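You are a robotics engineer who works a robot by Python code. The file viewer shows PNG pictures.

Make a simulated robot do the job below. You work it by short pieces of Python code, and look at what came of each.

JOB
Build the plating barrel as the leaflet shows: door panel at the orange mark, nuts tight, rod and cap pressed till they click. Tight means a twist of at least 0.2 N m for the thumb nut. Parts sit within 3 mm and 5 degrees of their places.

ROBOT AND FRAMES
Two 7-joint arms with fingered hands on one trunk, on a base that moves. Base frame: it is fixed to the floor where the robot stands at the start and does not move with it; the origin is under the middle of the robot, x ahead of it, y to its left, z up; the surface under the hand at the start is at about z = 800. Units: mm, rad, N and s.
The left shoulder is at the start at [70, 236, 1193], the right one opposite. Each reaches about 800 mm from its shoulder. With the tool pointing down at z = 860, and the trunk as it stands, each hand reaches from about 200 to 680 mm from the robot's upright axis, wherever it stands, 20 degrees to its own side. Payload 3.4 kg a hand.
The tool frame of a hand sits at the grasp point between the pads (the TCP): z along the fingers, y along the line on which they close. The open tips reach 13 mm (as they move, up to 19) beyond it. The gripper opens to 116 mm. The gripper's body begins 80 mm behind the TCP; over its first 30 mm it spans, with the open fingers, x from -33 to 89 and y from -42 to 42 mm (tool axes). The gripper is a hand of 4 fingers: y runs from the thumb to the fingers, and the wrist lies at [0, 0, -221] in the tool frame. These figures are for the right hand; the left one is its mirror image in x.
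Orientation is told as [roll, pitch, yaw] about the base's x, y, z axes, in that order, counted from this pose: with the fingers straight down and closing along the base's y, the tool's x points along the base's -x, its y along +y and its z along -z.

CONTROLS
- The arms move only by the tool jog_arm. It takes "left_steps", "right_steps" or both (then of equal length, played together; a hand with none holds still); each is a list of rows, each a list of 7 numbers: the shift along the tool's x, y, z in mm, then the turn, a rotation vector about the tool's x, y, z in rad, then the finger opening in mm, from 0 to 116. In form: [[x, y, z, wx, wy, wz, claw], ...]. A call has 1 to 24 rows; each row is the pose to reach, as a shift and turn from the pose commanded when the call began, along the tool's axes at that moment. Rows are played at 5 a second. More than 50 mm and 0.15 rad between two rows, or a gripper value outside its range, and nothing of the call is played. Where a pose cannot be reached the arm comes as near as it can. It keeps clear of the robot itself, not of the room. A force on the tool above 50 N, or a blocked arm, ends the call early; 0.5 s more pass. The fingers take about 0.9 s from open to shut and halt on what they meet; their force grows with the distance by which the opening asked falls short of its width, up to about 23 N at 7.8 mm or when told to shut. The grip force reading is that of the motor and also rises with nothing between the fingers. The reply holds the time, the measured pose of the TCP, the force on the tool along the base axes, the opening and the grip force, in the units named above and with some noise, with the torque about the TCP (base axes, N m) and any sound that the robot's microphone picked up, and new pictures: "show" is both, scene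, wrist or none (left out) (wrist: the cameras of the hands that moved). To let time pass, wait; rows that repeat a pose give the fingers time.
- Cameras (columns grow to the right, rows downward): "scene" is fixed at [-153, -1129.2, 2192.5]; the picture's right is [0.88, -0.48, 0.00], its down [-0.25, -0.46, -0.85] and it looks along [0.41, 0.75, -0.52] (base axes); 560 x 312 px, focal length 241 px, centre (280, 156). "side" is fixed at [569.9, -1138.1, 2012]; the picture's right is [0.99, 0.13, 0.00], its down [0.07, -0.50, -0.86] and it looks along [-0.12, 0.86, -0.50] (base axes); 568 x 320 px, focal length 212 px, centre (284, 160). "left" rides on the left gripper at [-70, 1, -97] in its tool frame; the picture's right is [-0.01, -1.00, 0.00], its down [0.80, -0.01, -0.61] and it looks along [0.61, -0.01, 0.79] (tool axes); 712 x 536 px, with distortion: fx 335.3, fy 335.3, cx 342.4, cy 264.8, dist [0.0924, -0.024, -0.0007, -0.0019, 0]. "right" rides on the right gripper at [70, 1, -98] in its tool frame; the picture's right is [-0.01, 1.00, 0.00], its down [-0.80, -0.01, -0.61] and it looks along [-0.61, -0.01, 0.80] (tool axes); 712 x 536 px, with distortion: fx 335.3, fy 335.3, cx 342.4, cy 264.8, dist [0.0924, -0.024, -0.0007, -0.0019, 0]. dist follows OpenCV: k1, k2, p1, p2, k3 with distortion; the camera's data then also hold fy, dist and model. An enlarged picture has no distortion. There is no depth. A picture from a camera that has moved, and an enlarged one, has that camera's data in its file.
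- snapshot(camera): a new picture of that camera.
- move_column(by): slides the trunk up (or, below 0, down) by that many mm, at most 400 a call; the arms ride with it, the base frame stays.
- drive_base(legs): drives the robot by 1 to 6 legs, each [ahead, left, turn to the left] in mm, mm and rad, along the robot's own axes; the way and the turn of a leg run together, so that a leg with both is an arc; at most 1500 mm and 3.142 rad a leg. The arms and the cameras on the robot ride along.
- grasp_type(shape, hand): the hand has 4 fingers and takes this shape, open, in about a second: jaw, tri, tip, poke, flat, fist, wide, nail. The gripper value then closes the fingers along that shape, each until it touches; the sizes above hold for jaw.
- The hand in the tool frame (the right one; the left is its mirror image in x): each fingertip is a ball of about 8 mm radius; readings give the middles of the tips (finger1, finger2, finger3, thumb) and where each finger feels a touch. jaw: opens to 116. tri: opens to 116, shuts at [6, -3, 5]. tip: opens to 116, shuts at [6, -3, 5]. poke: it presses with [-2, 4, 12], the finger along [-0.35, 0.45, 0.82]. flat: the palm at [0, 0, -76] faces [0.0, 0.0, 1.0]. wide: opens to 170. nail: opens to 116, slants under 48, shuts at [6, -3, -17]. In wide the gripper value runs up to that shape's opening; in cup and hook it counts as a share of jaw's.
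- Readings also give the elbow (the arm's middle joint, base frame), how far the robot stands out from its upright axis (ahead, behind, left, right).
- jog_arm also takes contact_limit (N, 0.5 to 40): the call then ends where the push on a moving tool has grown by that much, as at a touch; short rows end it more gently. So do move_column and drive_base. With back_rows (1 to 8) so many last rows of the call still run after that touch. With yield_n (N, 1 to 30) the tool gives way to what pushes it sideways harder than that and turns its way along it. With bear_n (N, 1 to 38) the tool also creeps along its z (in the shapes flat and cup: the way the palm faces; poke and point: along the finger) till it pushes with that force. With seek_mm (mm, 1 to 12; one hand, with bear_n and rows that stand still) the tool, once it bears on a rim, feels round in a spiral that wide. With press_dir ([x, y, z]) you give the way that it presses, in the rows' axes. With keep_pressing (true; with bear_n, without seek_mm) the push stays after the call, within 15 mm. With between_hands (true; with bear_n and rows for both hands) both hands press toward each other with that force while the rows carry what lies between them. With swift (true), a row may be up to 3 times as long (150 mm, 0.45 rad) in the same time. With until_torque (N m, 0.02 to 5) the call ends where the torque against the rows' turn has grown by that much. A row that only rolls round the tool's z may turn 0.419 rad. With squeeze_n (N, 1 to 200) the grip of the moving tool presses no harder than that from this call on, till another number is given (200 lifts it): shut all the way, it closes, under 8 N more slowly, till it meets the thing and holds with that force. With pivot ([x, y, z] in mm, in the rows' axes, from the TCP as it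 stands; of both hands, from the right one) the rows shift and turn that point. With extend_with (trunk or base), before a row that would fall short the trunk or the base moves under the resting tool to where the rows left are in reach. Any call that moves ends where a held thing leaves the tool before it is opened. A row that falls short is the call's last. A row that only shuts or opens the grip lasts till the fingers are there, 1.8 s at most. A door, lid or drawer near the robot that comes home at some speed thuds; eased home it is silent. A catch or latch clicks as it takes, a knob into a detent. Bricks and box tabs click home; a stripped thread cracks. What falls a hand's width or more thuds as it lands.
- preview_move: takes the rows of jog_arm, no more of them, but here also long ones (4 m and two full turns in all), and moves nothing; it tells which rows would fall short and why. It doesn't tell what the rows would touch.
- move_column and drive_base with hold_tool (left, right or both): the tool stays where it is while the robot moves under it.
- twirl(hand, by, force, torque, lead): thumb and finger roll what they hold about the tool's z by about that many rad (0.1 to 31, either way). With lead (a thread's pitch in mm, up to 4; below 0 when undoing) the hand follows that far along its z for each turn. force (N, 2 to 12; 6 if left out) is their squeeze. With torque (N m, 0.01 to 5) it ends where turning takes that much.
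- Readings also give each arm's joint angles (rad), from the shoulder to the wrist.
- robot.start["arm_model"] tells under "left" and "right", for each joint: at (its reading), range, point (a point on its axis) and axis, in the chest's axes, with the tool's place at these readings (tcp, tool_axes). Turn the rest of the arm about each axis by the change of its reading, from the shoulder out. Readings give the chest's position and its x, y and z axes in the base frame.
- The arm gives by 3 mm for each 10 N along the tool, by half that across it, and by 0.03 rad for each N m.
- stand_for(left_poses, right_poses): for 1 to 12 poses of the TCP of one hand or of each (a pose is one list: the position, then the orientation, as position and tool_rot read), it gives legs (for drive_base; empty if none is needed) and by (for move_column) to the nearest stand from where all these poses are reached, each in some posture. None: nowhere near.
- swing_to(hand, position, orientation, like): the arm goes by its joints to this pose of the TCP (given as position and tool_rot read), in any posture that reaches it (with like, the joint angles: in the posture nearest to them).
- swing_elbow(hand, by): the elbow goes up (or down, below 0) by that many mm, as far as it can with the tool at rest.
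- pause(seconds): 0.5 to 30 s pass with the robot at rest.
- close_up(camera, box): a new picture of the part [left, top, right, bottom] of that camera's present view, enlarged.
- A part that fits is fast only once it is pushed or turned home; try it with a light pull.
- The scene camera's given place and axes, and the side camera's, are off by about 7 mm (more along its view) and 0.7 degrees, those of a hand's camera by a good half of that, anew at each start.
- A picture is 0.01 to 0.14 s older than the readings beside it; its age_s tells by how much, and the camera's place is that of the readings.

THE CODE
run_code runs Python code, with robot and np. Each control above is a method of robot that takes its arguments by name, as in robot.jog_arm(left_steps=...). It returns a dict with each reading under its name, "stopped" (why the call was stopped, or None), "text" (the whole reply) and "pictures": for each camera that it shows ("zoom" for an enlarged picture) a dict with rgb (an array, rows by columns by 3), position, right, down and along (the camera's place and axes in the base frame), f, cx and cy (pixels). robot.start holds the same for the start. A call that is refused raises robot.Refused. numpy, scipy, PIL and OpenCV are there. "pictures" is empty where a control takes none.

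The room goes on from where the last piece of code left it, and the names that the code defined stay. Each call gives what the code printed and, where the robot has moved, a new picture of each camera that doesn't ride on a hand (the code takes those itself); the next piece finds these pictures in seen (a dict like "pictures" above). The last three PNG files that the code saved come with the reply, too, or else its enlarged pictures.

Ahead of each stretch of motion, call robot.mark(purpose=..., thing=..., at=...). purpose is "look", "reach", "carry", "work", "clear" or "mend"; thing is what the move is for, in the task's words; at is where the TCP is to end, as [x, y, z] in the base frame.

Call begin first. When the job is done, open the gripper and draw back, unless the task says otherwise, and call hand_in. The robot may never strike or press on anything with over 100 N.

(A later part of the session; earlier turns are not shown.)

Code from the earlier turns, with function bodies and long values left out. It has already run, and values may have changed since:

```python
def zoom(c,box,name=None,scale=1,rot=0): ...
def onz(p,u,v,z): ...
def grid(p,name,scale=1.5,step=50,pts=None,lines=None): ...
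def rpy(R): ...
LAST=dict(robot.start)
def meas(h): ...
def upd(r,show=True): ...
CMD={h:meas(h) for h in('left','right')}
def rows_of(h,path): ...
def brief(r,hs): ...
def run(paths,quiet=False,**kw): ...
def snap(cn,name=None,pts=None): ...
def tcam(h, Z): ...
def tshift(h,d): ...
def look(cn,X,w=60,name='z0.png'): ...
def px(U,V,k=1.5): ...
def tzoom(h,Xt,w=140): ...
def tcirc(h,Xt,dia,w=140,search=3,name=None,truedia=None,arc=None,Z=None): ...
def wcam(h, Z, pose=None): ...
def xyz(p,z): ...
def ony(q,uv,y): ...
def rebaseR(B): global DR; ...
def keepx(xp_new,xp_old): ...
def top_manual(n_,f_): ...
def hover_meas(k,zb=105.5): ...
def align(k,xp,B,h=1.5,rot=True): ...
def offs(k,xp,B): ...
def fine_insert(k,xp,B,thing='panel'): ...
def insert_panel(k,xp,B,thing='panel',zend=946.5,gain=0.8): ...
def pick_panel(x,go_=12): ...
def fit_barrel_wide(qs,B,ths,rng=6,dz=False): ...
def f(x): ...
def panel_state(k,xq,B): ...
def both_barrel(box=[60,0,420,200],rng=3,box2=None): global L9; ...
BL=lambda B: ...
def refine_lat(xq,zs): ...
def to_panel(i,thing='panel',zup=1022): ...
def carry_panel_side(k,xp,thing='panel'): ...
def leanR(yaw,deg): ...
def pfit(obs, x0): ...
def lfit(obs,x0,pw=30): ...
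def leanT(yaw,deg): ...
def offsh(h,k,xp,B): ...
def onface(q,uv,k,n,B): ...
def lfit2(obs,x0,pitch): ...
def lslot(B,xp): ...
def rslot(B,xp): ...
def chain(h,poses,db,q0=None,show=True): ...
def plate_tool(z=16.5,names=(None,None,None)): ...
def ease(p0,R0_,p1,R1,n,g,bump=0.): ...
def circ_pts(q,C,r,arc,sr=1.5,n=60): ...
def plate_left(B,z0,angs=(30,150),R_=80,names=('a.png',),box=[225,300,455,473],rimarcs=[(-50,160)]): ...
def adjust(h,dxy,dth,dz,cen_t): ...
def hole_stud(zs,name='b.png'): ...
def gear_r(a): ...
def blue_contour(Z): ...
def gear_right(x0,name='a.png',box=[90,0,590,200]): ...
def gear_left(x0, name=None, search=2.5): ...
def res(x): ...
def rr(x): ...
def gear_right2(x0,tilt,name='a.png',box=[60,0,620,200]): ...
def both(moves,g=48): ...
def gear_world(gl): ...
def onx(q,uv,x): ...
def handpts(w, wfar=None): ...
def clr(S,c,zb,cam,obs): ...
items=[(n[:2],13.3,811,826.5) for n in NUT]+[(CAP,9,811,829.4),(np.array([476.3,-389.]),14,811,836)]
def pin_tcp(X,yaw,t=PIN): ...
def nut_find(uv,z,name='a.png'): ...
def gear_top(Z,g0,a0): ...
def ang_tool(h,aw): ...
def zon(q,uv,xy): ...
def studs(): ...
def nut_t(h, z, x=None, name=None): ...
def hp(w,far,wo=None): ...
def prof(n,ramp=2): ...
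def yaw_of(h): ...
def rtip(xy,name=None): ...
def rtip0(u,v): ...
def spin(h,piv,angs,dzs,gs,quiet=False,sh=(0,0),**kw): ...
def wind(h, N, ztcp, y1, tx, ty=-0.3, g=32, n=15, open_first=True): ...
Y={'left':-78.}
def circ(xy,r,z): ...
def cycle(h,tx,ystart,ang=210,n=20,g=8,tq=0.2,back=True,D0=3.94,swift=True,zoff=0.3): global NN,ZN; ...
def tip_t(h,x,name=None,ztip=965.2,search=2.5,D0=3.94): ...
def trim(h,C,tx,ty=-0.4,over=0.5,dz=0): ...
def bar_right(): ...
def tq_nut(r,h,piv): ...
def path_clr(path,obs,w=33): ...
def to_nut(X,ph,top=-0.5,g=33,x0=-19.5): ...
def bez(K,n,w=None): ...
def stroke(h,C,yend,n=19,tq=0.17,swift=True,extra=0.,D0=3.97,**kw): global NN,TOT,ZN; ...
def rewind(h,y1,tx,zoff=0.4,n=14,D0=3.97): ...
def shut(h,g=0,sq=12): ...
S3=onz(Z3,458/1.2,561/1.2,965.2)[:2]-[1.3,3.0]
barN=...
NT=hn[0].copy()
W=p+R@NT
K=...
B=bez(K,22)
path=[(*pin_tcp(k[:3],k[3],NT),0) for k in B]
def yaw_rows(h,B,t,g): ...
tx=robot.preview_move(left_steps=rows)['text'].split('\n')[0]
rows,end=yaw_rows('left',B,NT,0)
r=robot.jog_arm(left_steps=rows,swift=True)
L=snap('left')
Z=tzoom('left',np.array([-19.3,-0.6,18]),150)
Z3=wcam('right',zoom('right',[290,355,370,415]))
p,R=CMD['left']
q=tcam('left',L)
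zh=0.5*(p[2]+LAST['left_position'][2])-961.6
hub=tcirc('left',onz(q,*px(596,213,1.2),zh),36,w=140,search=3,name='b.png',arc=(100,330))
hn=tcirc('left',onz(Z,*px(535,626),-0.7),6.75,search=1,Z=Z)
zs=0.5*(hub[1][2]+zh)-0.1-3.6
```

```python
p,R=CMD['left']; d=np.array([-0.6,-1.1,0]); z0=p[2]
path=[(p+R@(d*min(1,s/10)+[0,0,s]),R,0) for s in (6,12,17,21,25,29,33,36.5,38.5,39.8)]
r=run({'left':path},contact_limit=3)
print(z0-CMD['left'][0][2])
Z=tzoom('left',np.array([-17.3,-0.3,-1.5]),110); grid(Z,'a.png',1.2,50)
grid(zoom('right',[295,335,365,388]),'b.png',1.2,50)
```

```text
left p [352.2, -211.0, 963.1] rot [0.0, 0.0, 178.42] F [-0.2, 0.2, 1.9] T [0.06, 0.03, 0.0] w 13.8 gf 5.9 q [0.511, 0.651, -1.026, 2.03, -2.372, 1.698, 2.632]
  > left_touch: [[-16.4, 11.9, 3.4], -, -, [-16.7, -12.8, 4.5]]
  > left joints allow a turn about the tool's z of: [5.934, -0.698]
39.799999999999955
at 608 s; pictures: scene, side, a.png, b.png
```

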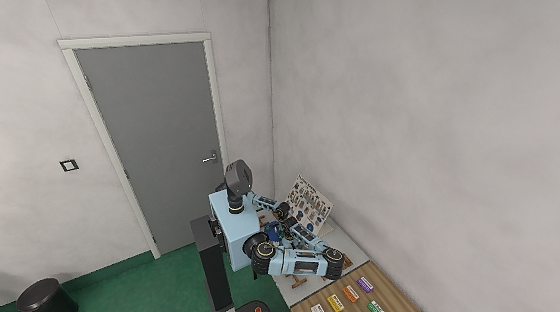

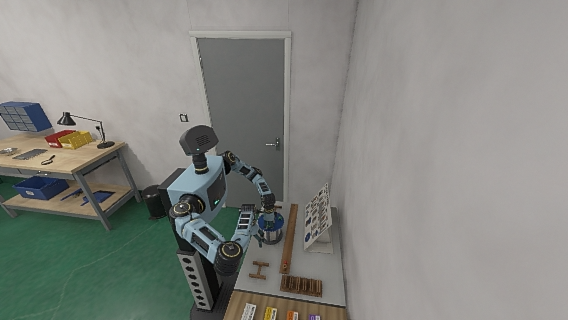

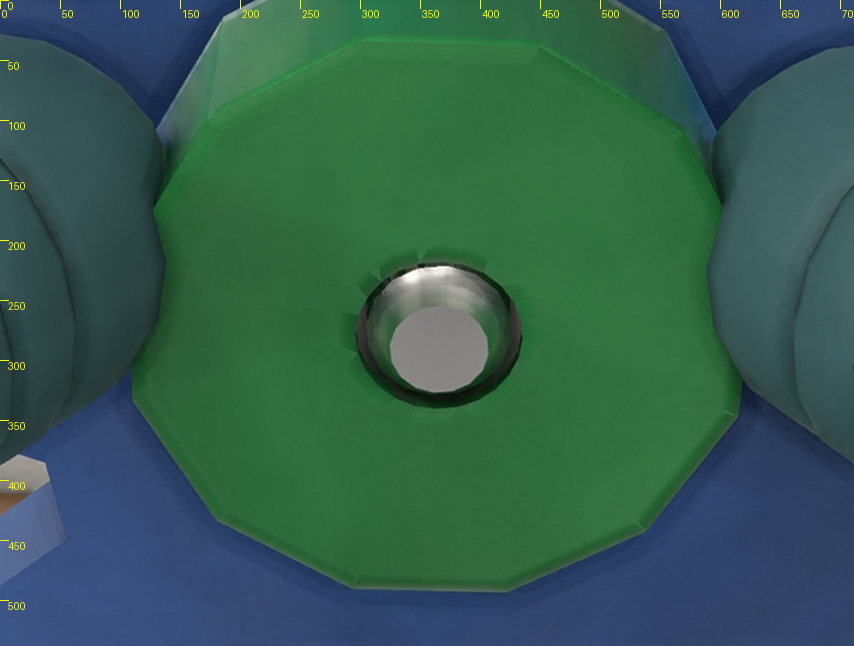

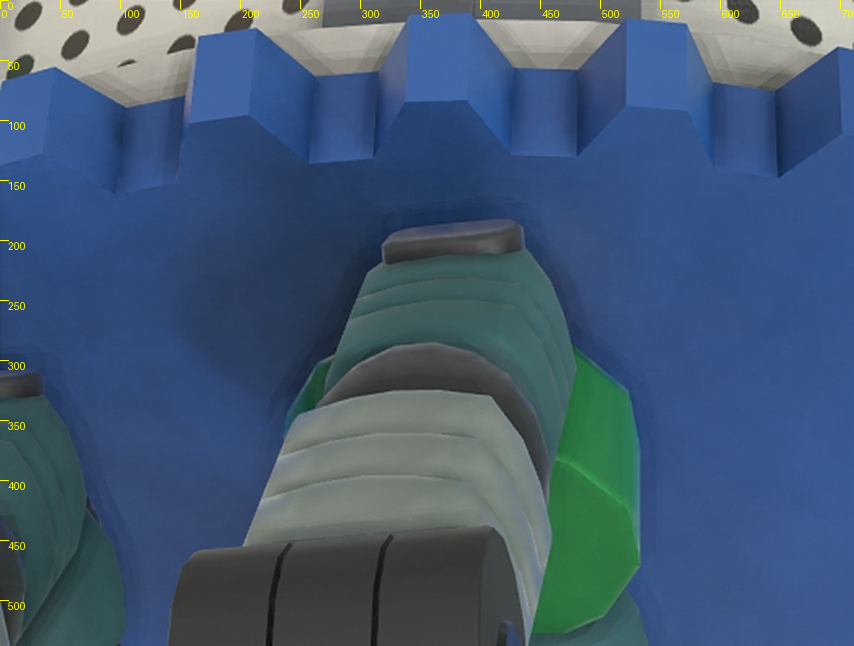

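```python
_tip=tip_t
def tip_t(h,x,name=None,D0=3.97):
    try: return _tip(h,x,name=name,D0=D0)
    except Exception:
        z=0.5*(LAST[h+'_position'][2]+CMD[h][0][2])-965.2
        C,C2,dd,e=tcirc(h,np.array([x,-0.3,z]),D0,w=70,search=3.5,name=name); assert abs(dd-D0)<0.15 and e<0.08,(C,dd,e); return C,dd
ZN=964.0; TOT=0; BIAS=[0.3,-0.3]
C,dd=tip_t('left',-17); print(C,dd)
robot.mark(purpose='work',thing='thumb nut 3',at=pin_tcp(xyz(S3,963),-27,NT)[0].round().tolist())
r,C=stroke('left',C,-27,extra=0.0)
if not r['stopped']: C=rewind('left',187,-19.0)
print(LAST['left_joint angles'],LAST['left_elbow'])
grid(zoom('right',[295,335,365,388]),'c.png',1.2,50)
```

```text
[-16.77  -0.77  -2.92] 3.92
  turned 206 (sum 206) F [0.7, -4.0, 1.5] T 0.05 z 961.8 q7 -0.672 None None
  end [-15.65  -1.62  -4.36] 3.95 [ 335.44 -209.62] ZN 963.28
  start [-21.75   0.4   -0.95] 3.92 [0.5, -0.5, 0.5]
[0.464, 0.637, -0.97, 2.033, -2.396, 1.724, 2.738] [185.6, 44.6, 1159.7]
at 618 s; pictures: scene, side, a.png, b.png, c.png
```

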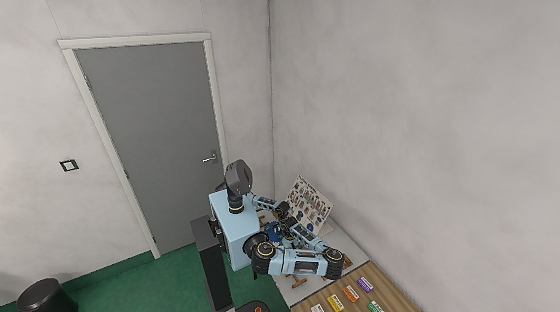

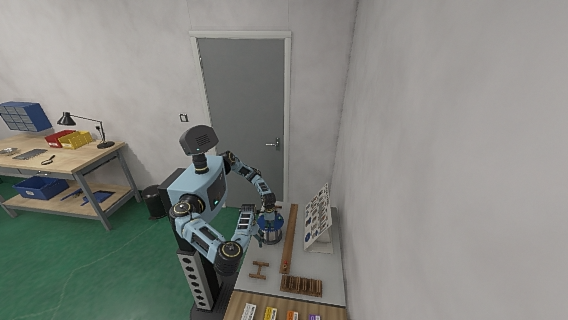

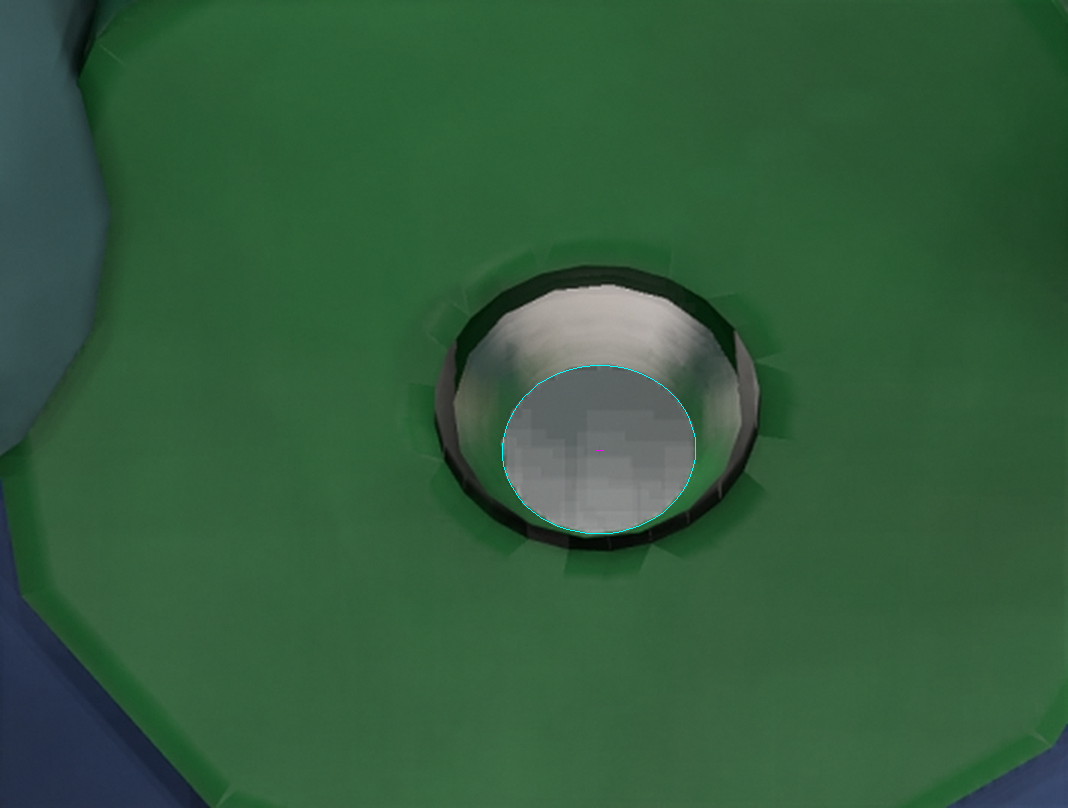

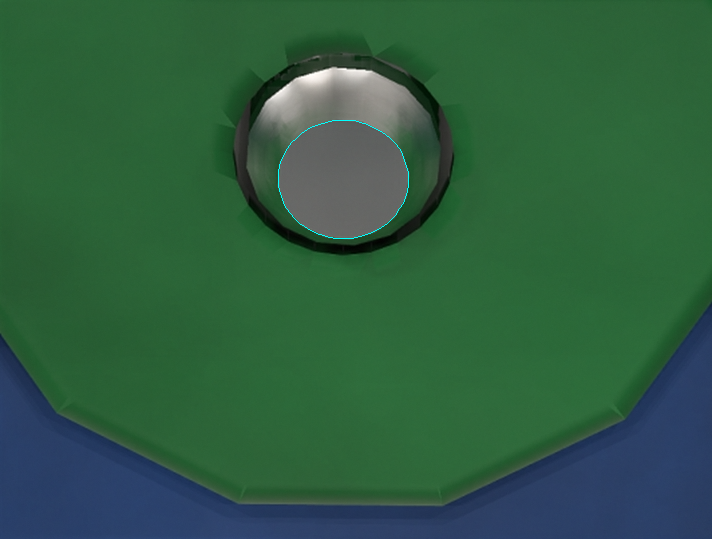

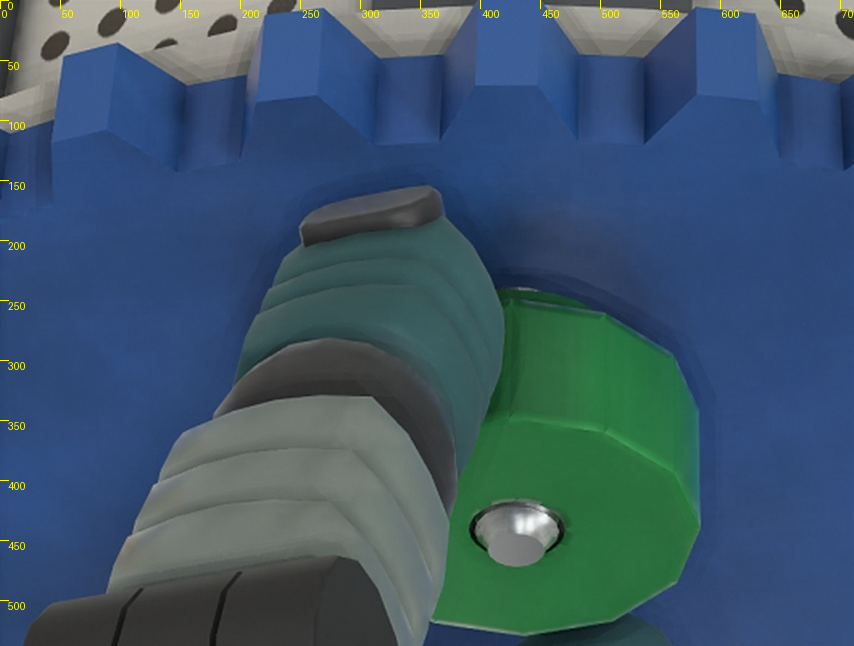

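```python
def regrip(h,C,tx=-19.0,ty=-0.3,sq=12):
    d=np.array([C[0]-tx,C[1]-ty,0]); n=np.linalg.norm(d); d=d if n>1.2 else 0*d; p,R=CMD[h]
    r=run({h:[(p+R@d,R,0)]*(4 if n>1.2 else 2)},quiet=True,squeeze_n=sq); print('  grip',r[h+'_grasp_force'],'F',r[h+'_ft_force'],'trim',d[:2]); return C-d
BIAS=[1.2,-0.5]
for i in range(3):
    C=regrip('left',C); r,C=stroke('left',C,-27)
    if r['stopped']: break
    C=rewind('left',188,-19.0,zoff=0.0)
    if abs(C[0]+19)>4 or abs(C[1])>3: print('off centre'); break
grid(zoom('right',[295,335,365,388]),'c.png',1.2,50)
```

```text
grip 2.3 F [0.3, 0.3, 0.0] trim [-2.75  0.7 ]
  turned 214 (sum 420) F [2.0, -3.2, 0.4] T 0.05 z 964.2 q7 -0.654 None None
  end [-19.72  -0.95  -2.46] 4.06 [ 332.85 -211.6 ] ZN 962.54
  start [-20.39  -0.76  -1.17] 3.96 [-0.3, 0.9, -0.8]
  grip 0.0 F [0.3, -0.1, -0.1] trim [-1.39 -0.46]
  turned 215 (sum 635) F [1.4, 0.8, 0.4] T 0.04 z 963.1 q7 -0.639 None None
  end [-20.27  -0.53  -3.32] 4.03 [ 331.28 -212.48] ZN 961.80
  start [-19.95  -1.11  -2.53] 3.94 [0.0, 1.0, 0.2]
  grip 4.0 F [0.5, 0.2, 0.5] trim [-0.95 -0.81]
  turned 215 (sum 850) F [2.2, -1.0, 0.5] T 0.01 z 962.6 q7 -0.632 None None
Traceback (most recent call last):
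  File "code239", line 6, in <module>
    C=regrip('left',C); r,C=stroke('left',C,-27)
                            ~~~~~~^^^^^^^^^^^^^^
  File "code223", line 11, in stroke
    C,dd=tip_t(h,C[0],D0=D0,name='a.png'); p,R=CMD[h]; NN=p+R@C; print('  end',C,dd,NN[:2],'ZN %.2f'%ZN)
         ~~~~~^^^^^^^^^^^^^^^^^^^^^^^^^^^
  File "code238", line 6, in tip_t
    C,C2,dd,e=tcirc(h,np.array([x,-0.3,z]),D0,w=70,search=3.5,name=name); assert abs(dd-D0)<0.15 and e<0.08,(C,dd,e); return C,dd
                                                                                 ^^^^^^^^^^^^^^^^^^^^^^^^^^
AssertionError: (array([-22.03,  -0.33,  -3.38]), np.float64(4.95), np.float64(0.17))
at 644 s; pictures: scene, side, b.png, a.png
```

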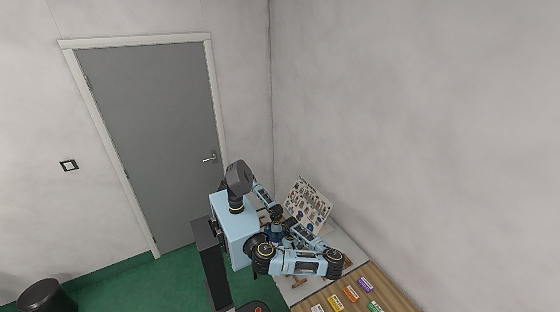

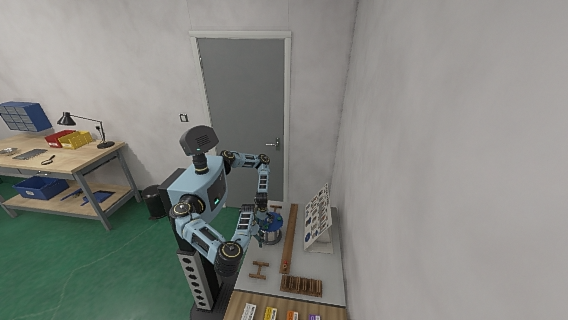

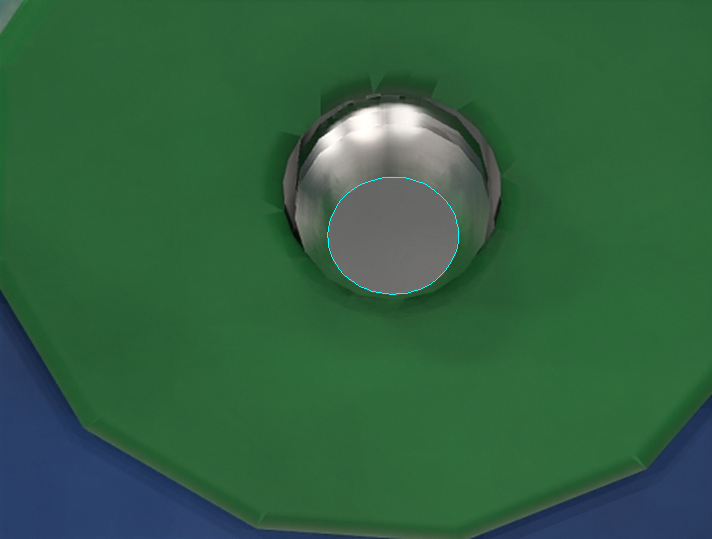

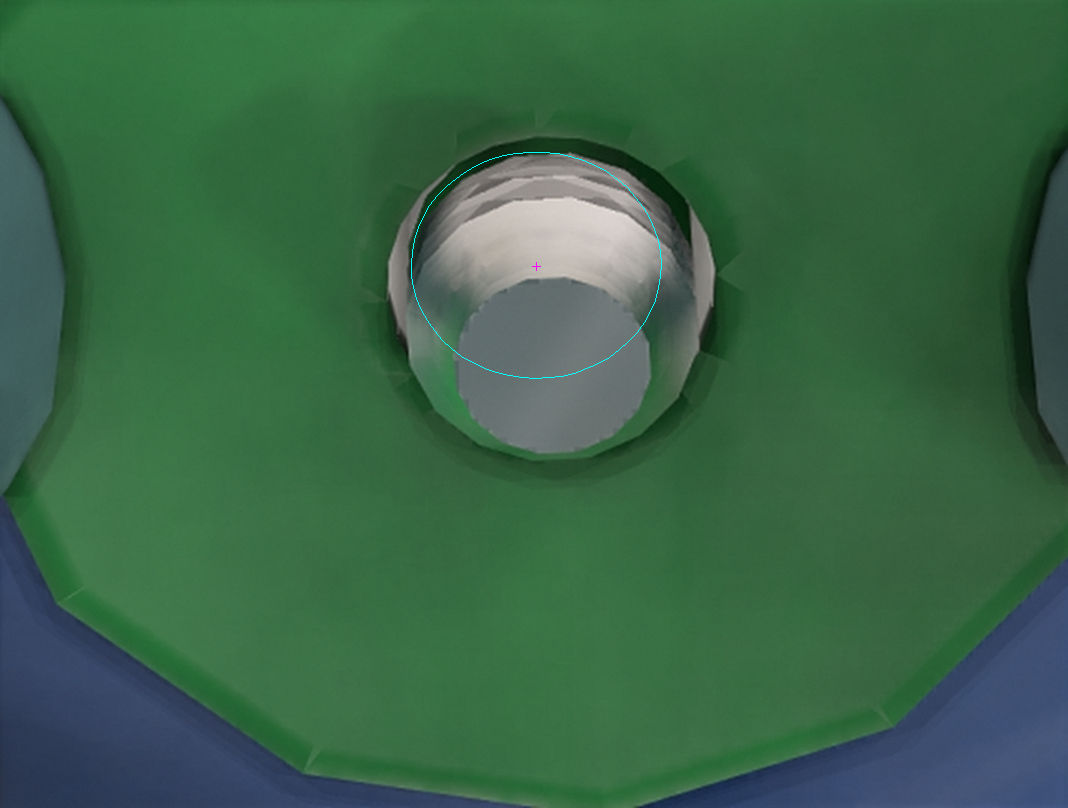

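```python
def tip_t(h,x,name=None,D0=3.97):
    try: return _tip(h,x,name=name,D0=D0)
    except Exception: return np.array([x-0.5,-0.6,CMD[h][0][2]-965.2]),None
p,R=CMD['left']; NN=p+R@np.array([-19.8,-0.67,-3.4]); BIAS=[1.9,-0.1]
for i in range(3):
    C=rewind('left',188,-19.0,zoff=0.0)
    if abs(C[0]+19)>4 or abs(C[1])>3: print('off centre'); break
    C=regrip('left',C); r,C=stroke('left',C,-27,n=19 if i<2 else 23,tq=0.18)
    if r['stopped']: break
grid(zoom('right',[295,335,365,388]),'c.png',1.2,50)
```

```text
start [-19.9   -0.91  -3.09] 3.92 [0.5, -0.2, -1.2]
  grip 2.5 F [0.0, -0.1, -0.3] trim [-0. -0.]
  turned 215 (sum 1065) F [2.5, -0.1, 0.4] T 0.01 z 961.3 q7 -0.621 None None
  end [-21.26  -1.78  -3.88] 3.91 [ 327.55 -213.85] ZN 960.30
  start [-19.15  -0.55  -3.3 ] 3.93 [-0.1, -1.2, -0.5]
  grip 5.8 F [-0.1, 0.2, -0.8] trim [-0. -0.]
  turned 215 (sum 1280) F [0.1, -3.7, 0.7] T 0.08 z 960.9 q7 -0.623 None None
  end [-19.7   -0.27  -4.63] 3.93 [ 326.08 -213.69] ZN 959.56
  start [-20.9   -0.94  -4.22] 3.89 [-0.6, -0.1, -0.4]
  grip 2.3 F [0.6, 0.2, -0.4] trim [-1.9  -0.64]
  turned 215 (sum 1495) F [0.1, -3.0, -0.4] T 0.04 z 960.5 q7 -0.609 None None
  end [-18.68  -0.64  -4.97] 3.91 [ 321.77 -213.54] ZN 958.81
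at 677 s; pictures: scene, side, b.png, a.png, c.png
```

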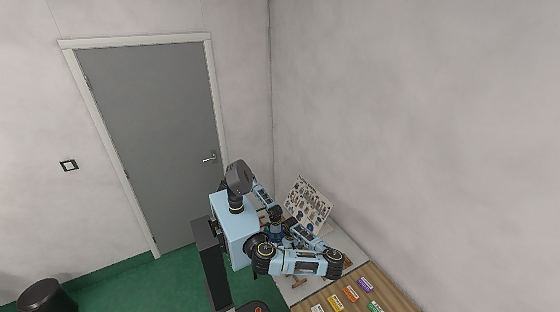

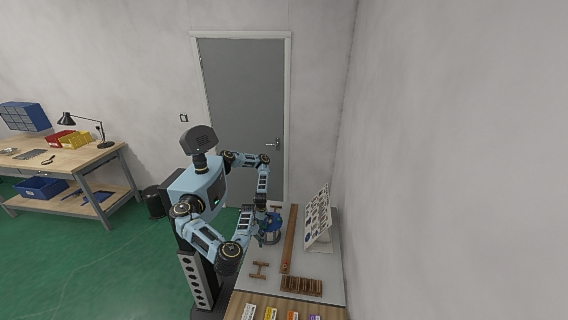

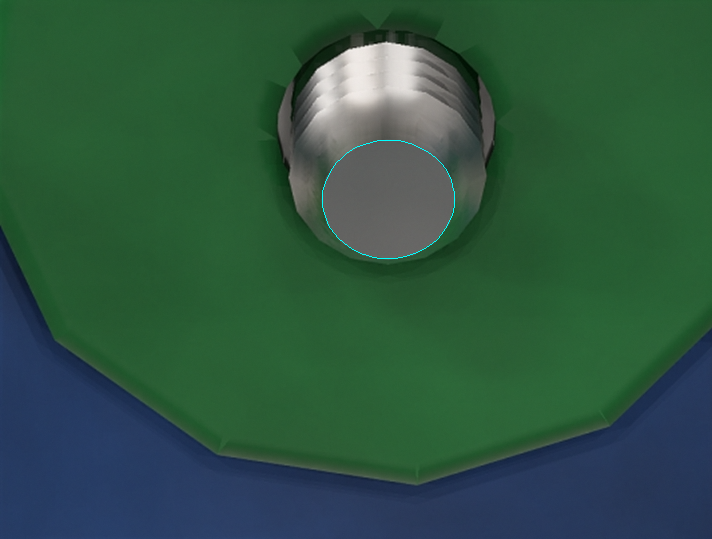

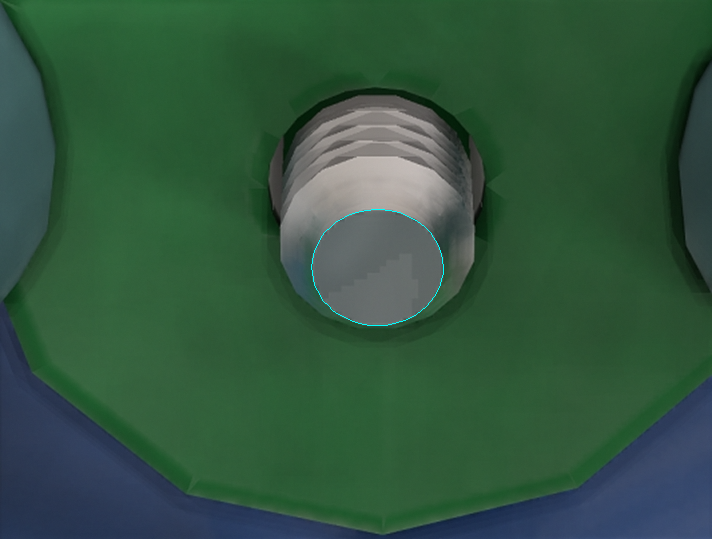

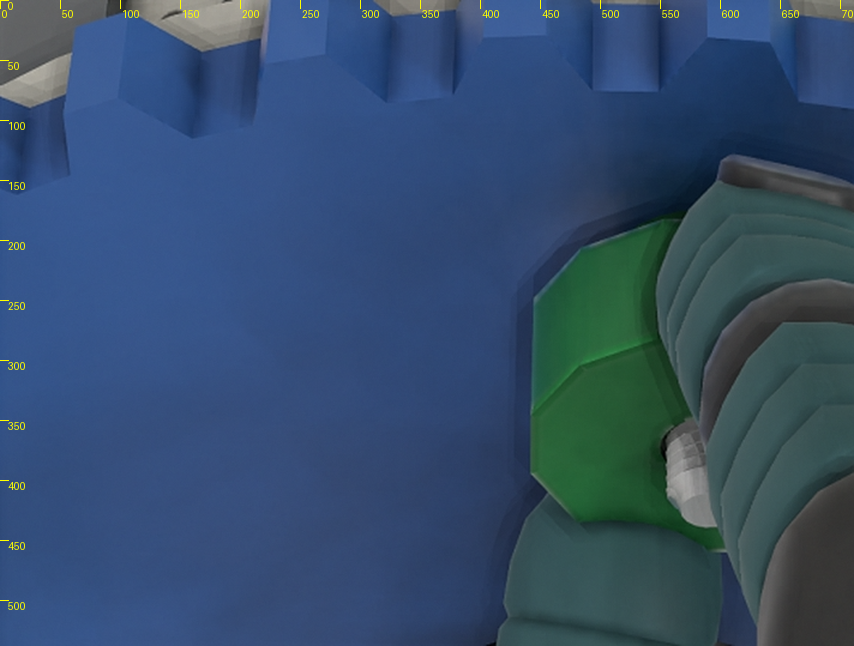

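```python
Rr=snap('right'); grid(Rr,'b.png',1.2,50)
L=snap('left'); grid(L,'c.png',1.2,50)
Zh=wcam('right',zoom('right',[290,370,410,460])); grid(Zh,'a.png',1.2,50)
```

```text
at 681 s; pictures: b.png, c.png, a.png
```

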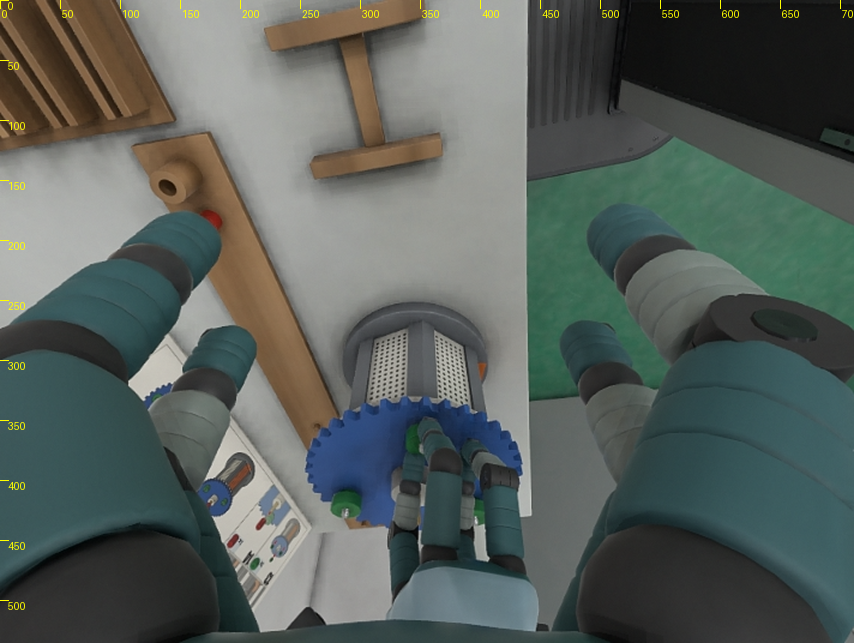

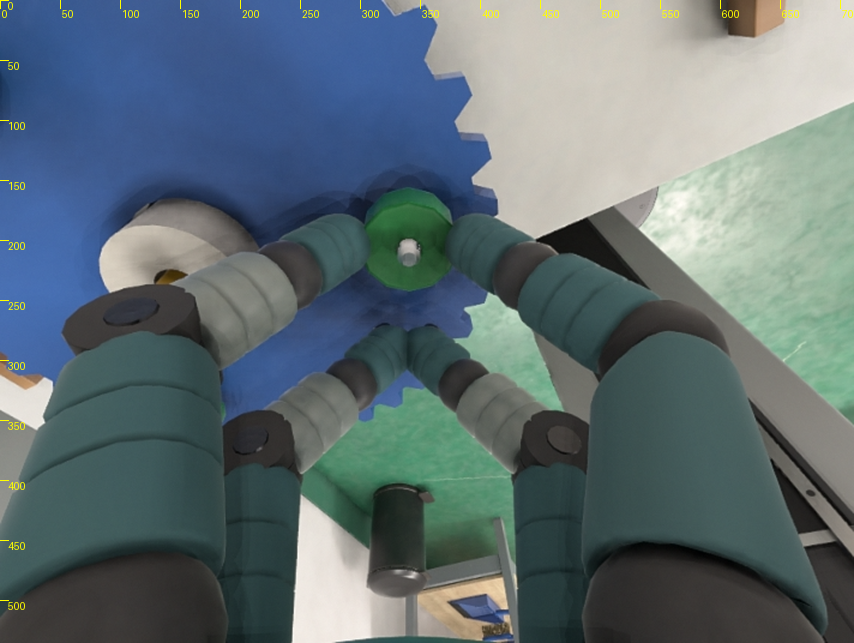

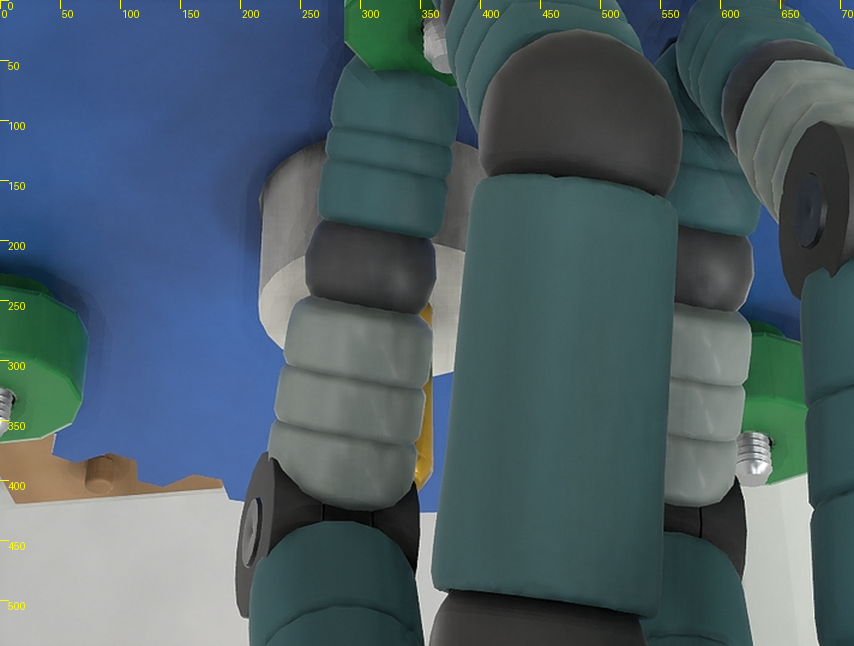

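```python
s2w=onz(Zh,754/1.2,479/1.2,965.2)[:2]-[1.3,3]; s1w=onz(wcam('right',Rr),345/1.2,513/1.2,965.2)[:2]-[1.3,3]
BC=(s1w+s2w+NN[:2])/3; d=s1w-s2w; TH=np.degrees(np.arctan2(d[1],d[0])); STUD=studs(); print(BC,TH,s1w,s2w,NN,STUD)
obsb=[(BC,18,940,961.6),(BC,4.65,940,984.4)]
for y in (165,170,175,180,185,-25,-30,-35,-40): print(y,clr(handpts(32),NN[:2],955.5,y,obsb).round(1))
```

```text
[ 336.39 -154.  ] -19.59631756055722 [ 396.12 -142.9 ] [ 291.29 -105.58] [ 321.77 -213.54  963.78] [array([ 398.85, -142.54]), array([ 295.24, -105.65]), array([ 315.1 , -213.83])]
165 [ 6.5 -1. ]
170 [ 6.6 -0.7]
175 [7.1 0.8]
180 [8.  3.3]
185 [8.5 5.4]
-25 [7.5 1.9]
-30 [8.5 4.8]
-35 [6.6 3.2]
-40 [ 2.8 -1.3]
at 681 s; pictures: none, as the robot has not moved
```

```python
h='left'; p,R=CMD[h]; t0=R.T@(xyz(NN,p[2])-p); y0=Y[h]; y1=186; path=[(p,R,32)]; zt=959.0
for s in prof(14,1):
    up=3.0*np.sin(np.pi*min(s,1))**0.3 if s<0.999 else 0
    path.append((*pin_tcp(xyz(NN,p[2]+(zt-p[2])*s+up),y0+(y1-y0)*s,t0*(1-s)+np.array([-16.3,0,0])*s),32))
r=run({h:path},swift=True); Y[h]=y1
C,dd=tip_t(h,-19,name='b.png'); print(C,dd)
L=snap('left'); grid(L,'c.png',1.2,50)
```

```text
left p [337.2, -213.4, 960.7] rot [0.0, 0.0, -174.35] F [0.6, 0.1, -1.0] T [0.03, 0.0, 0.0] w 32.2 gf 0.1 q [0.489, 0.67, -1.045, 2.075, -2.388, 1.695, 2.793]
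  > left joints allow a turn about the tool's z of: [6.109, -0.524]
[-20.04  -0.85  -4.84] 3.91
at 689 s; pictures: scene, side, b.png, c.png
```

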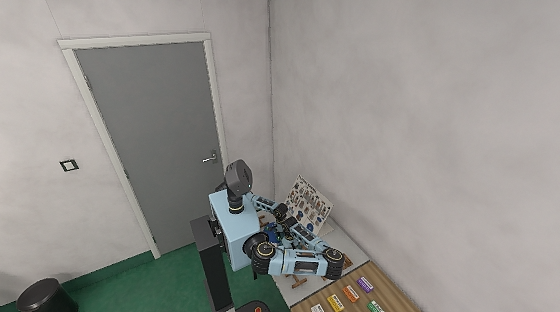

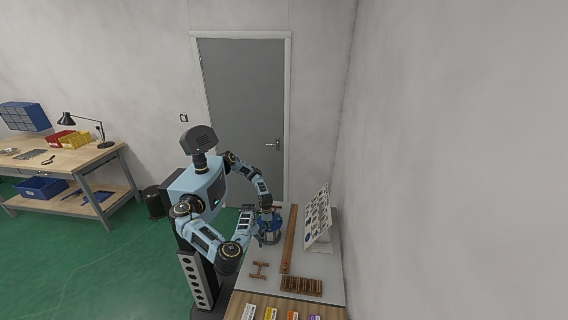

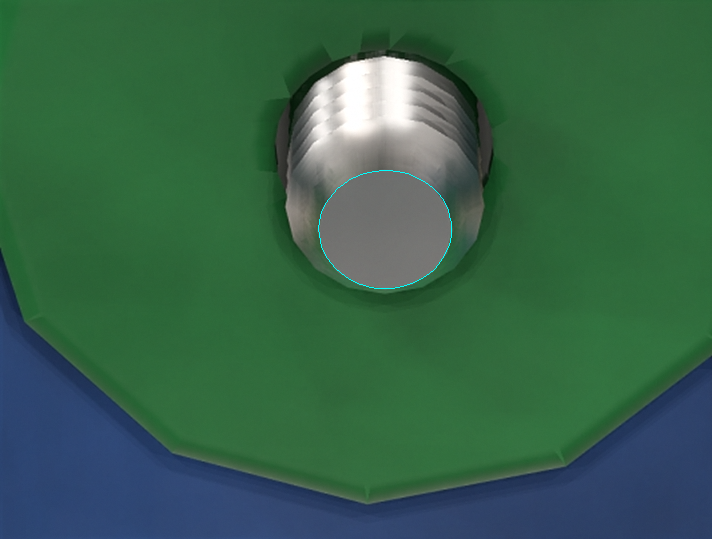

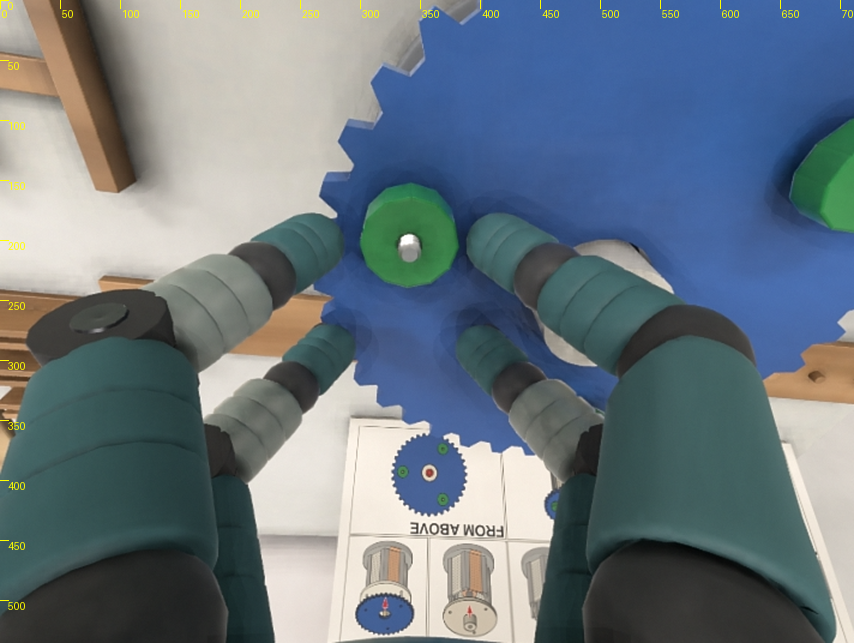

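```python
p,R=CMD['left']; p2=tshift('left',[-0.9,-0.5,0.9])
r=run({'left':[(p2,R,0)]*5},squeeze_n=23,quiet=True); print(r['left_grasp_force'],r['left_ft_force'],r['left_wrist_torque'],r.get('left_touch'))
u=np.arange(1,25)/24; piv=[-19.1,-0.35,0]; A=np.radians(200)
rows=[[2.5*s,0,0.5*s,0,0,A*s,0] for s in map(float,u)]
p,R=CMD['left']; r=robot.jog_arm(left_steps=rows,pivot=piv,until_torque=0.3); upd(r,False); brief(r,['left']); CMD['left']=meas('left') if r['stopped'] else pin_tcp(p+R@(np.array(piv)+[2.5,0,.5]),186-200,np.array(piv))
print('torque about nut %.3f'%tq_nut(r,'left',piv))
grid(tzoom('left',np.array([-19,0,-4.]),90),'a.png',1.2,50)
grid(zoom('right',[315,330,385,383]),'c.png',1.2,50)
```

```text
10.6 [-1.2, 0.0, 0.5] [-0.03, 0.0, 0.03] [[-18.3, 12.9, 4.7], None, None, [-17.1, -13.6, 3.9]]
left p [301.4, -218.1, 959.5] rot [0.0, -0.23, 15.7] F [-0.4, 0.9, -0.1] T [0.01, 0.02, 0.01] w 0.0 gf 23.1 q [0.922, 0.787, -1.578, 2.183, -2.224, 1.461, 0.141]
  > left joints allow a turn about the tool's z of: [3.491, -3.491]
  > stopped in row 23 (left hand): the held thing left the tool; the commanded pose is now the measured one
STOPPED stopped in row 23 (left hand): the held thing left the tool; the commanded pose is now the measured one
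torque about nut -0.009
at 696 s; pictures: scene, side, a.png, c.png
```

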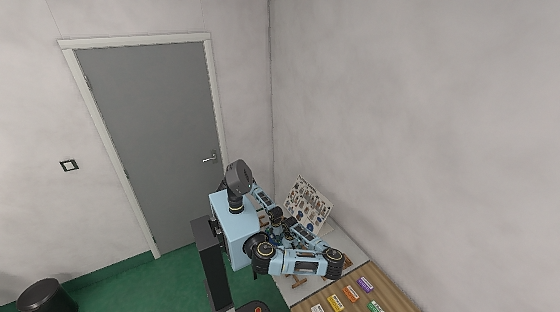

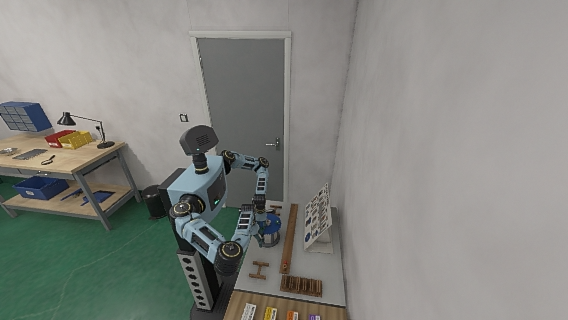

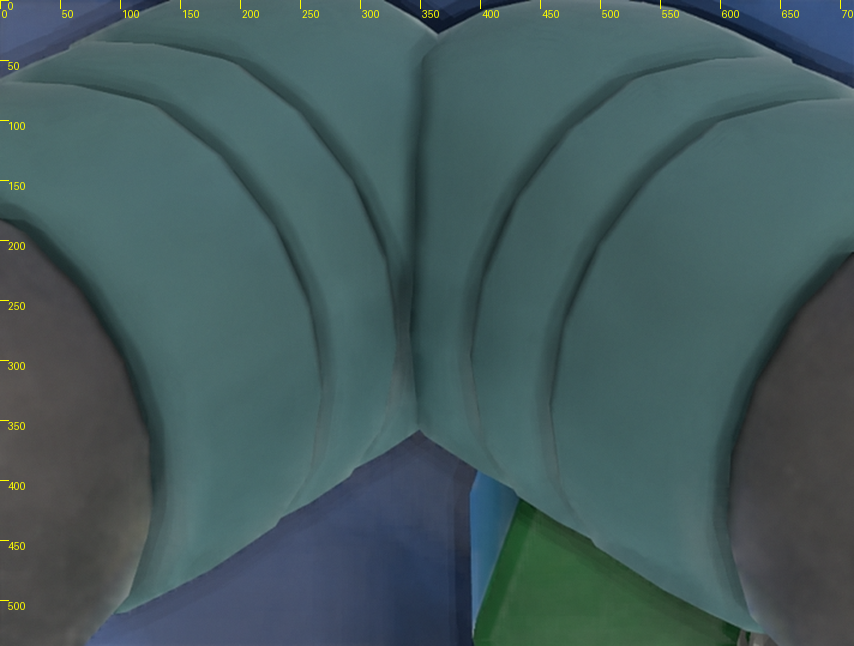

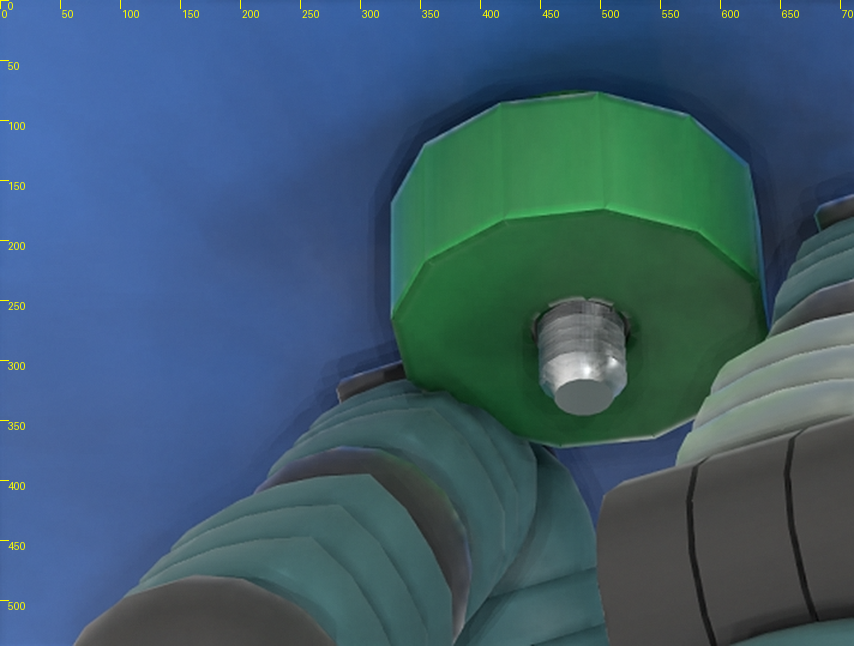

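```python
Rr=snap('right'); grid(Rr,'b.png',1.5,50)
L=snap('left'); grid(L,'a.png',1.5,50)
Z=look('side',[330,-170,900],70,'c.png'); print(LAST['left_fingertips'])
```

```text
[[-19.4, 5.5, 4.1], [19.4, 1.4, 2.9], [18.5, -5.6, 4.9], [-19.2, -4.7, 2.9]]
at 696 s; pictures: b.png, a.png, c.png
```

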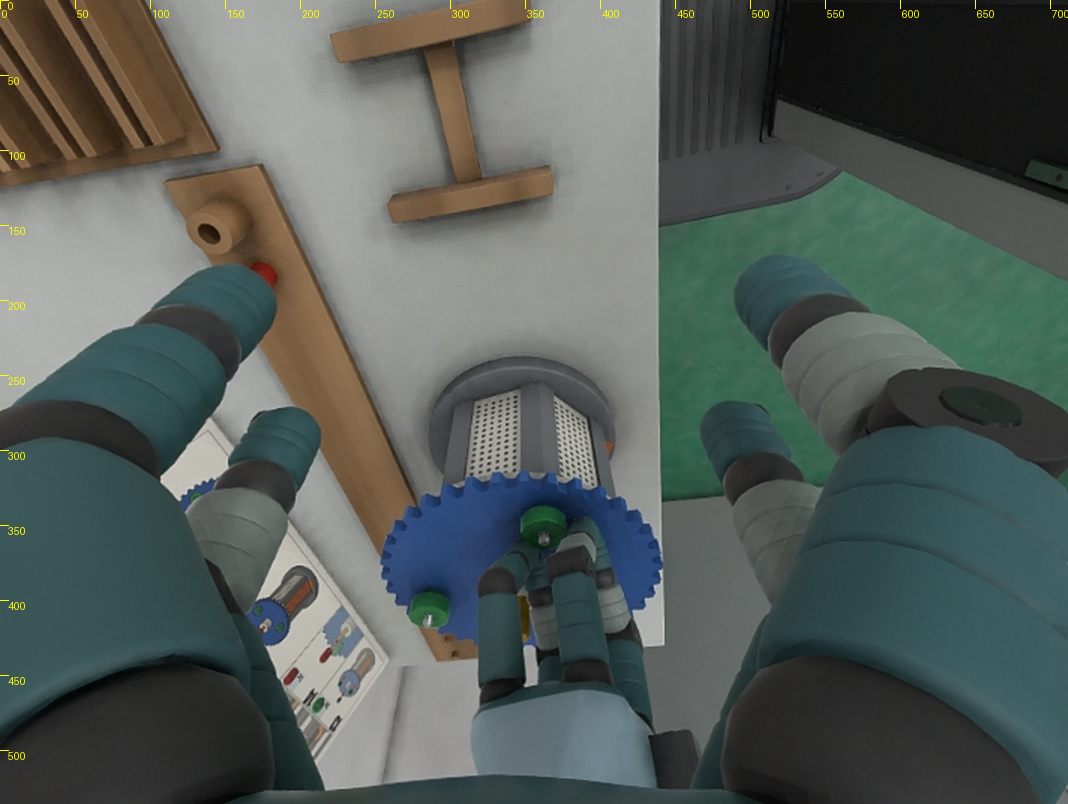

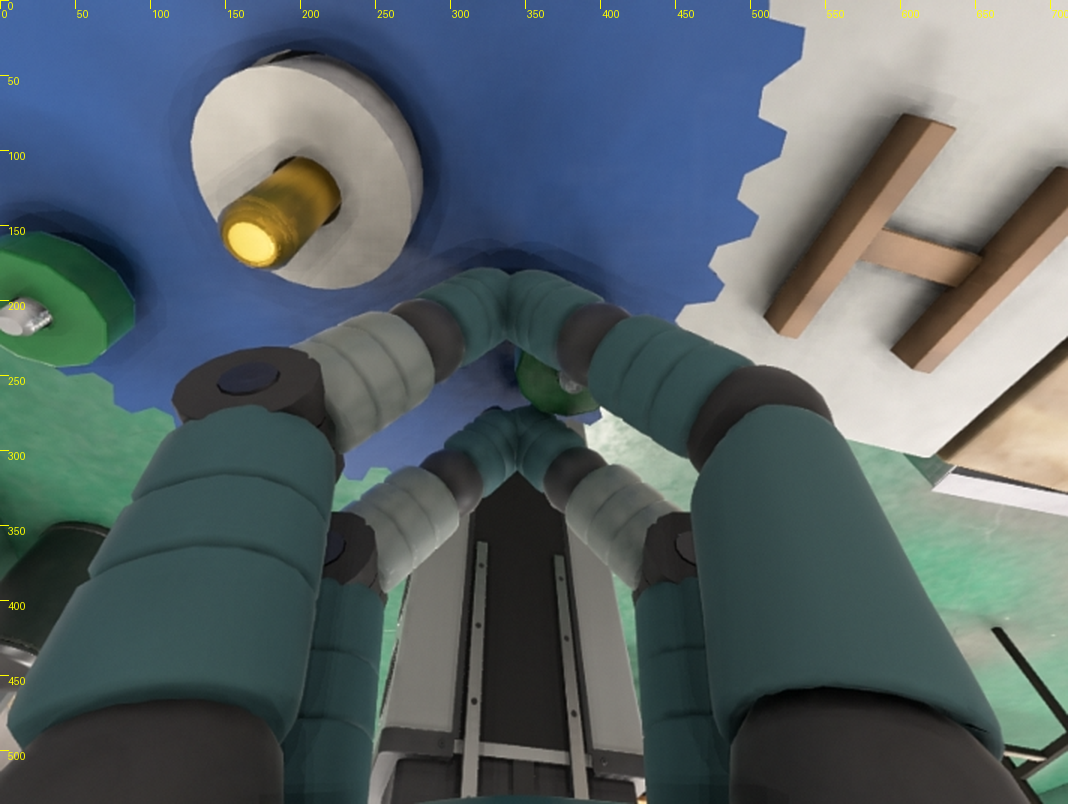

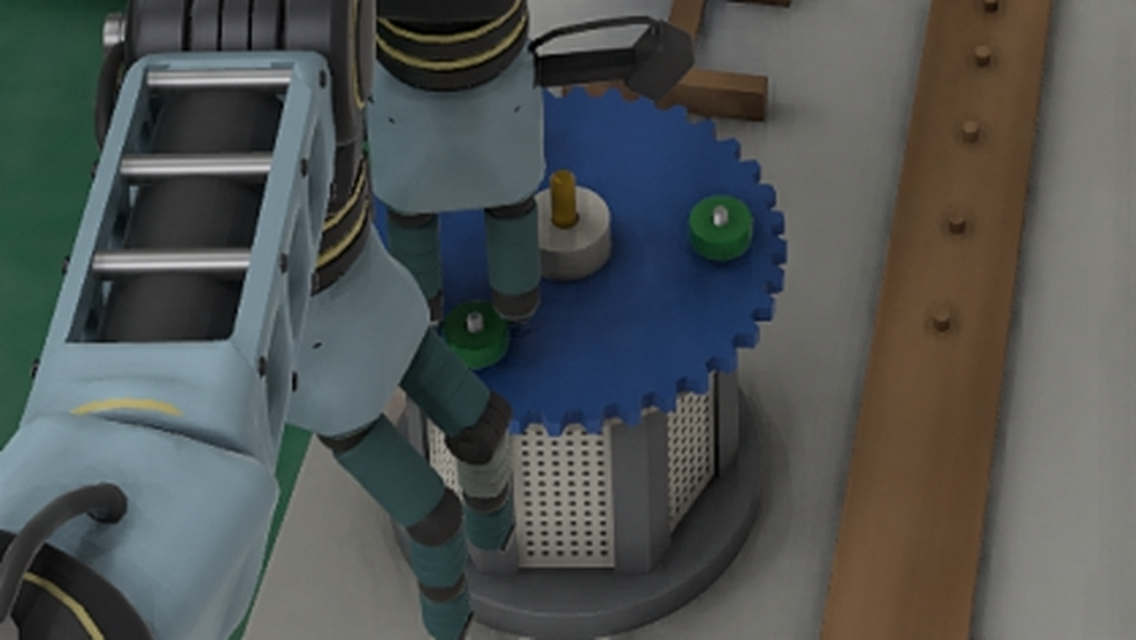

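```python
p,R=CMD['left']; q=tcam('left',L); zh=p[2]-961.6
hub=tcirc('left',onz(q,*px(300,178),zh),36,w=200,search=3,name='b.png'); print('hub',hub,p+R@hub[1])
Z3=wcam('right',zoom('right',[315,330,385,383])); s3r=onz(Z3,584/1.2,397/1.2,965.2)[:2]; print('s3 (right cam)',s3r-[1.3,3])
Z1=wcam('right',zoom('right',[255,385,325,438])); 
grid(Z3,'a.png',1.5,0,lines=[circ(s3r,2,965.2),circ(s3r,3.35,959.3),circ(s3r,12.8,959.3),circ(s3r,12.8,949.3)])
grid(Z1,'c.png',1.2,50)
Zs=tzoom('left',np.array([0,-13,-4.]),90); grid(Zs,'d.png',1.2,50)
```

```text
hub (array([-42.42,  34.82,  -2.1 ]), array([-41.95,  35.44,  -0.43]), np.float64(35.37), np.float64(0.05)) [ 332.19 -172.64  960.1 ]
s3 (right cam) [ 306.28 -231.27]
at 696 s; pictures: a.png, c.png, d.png
```

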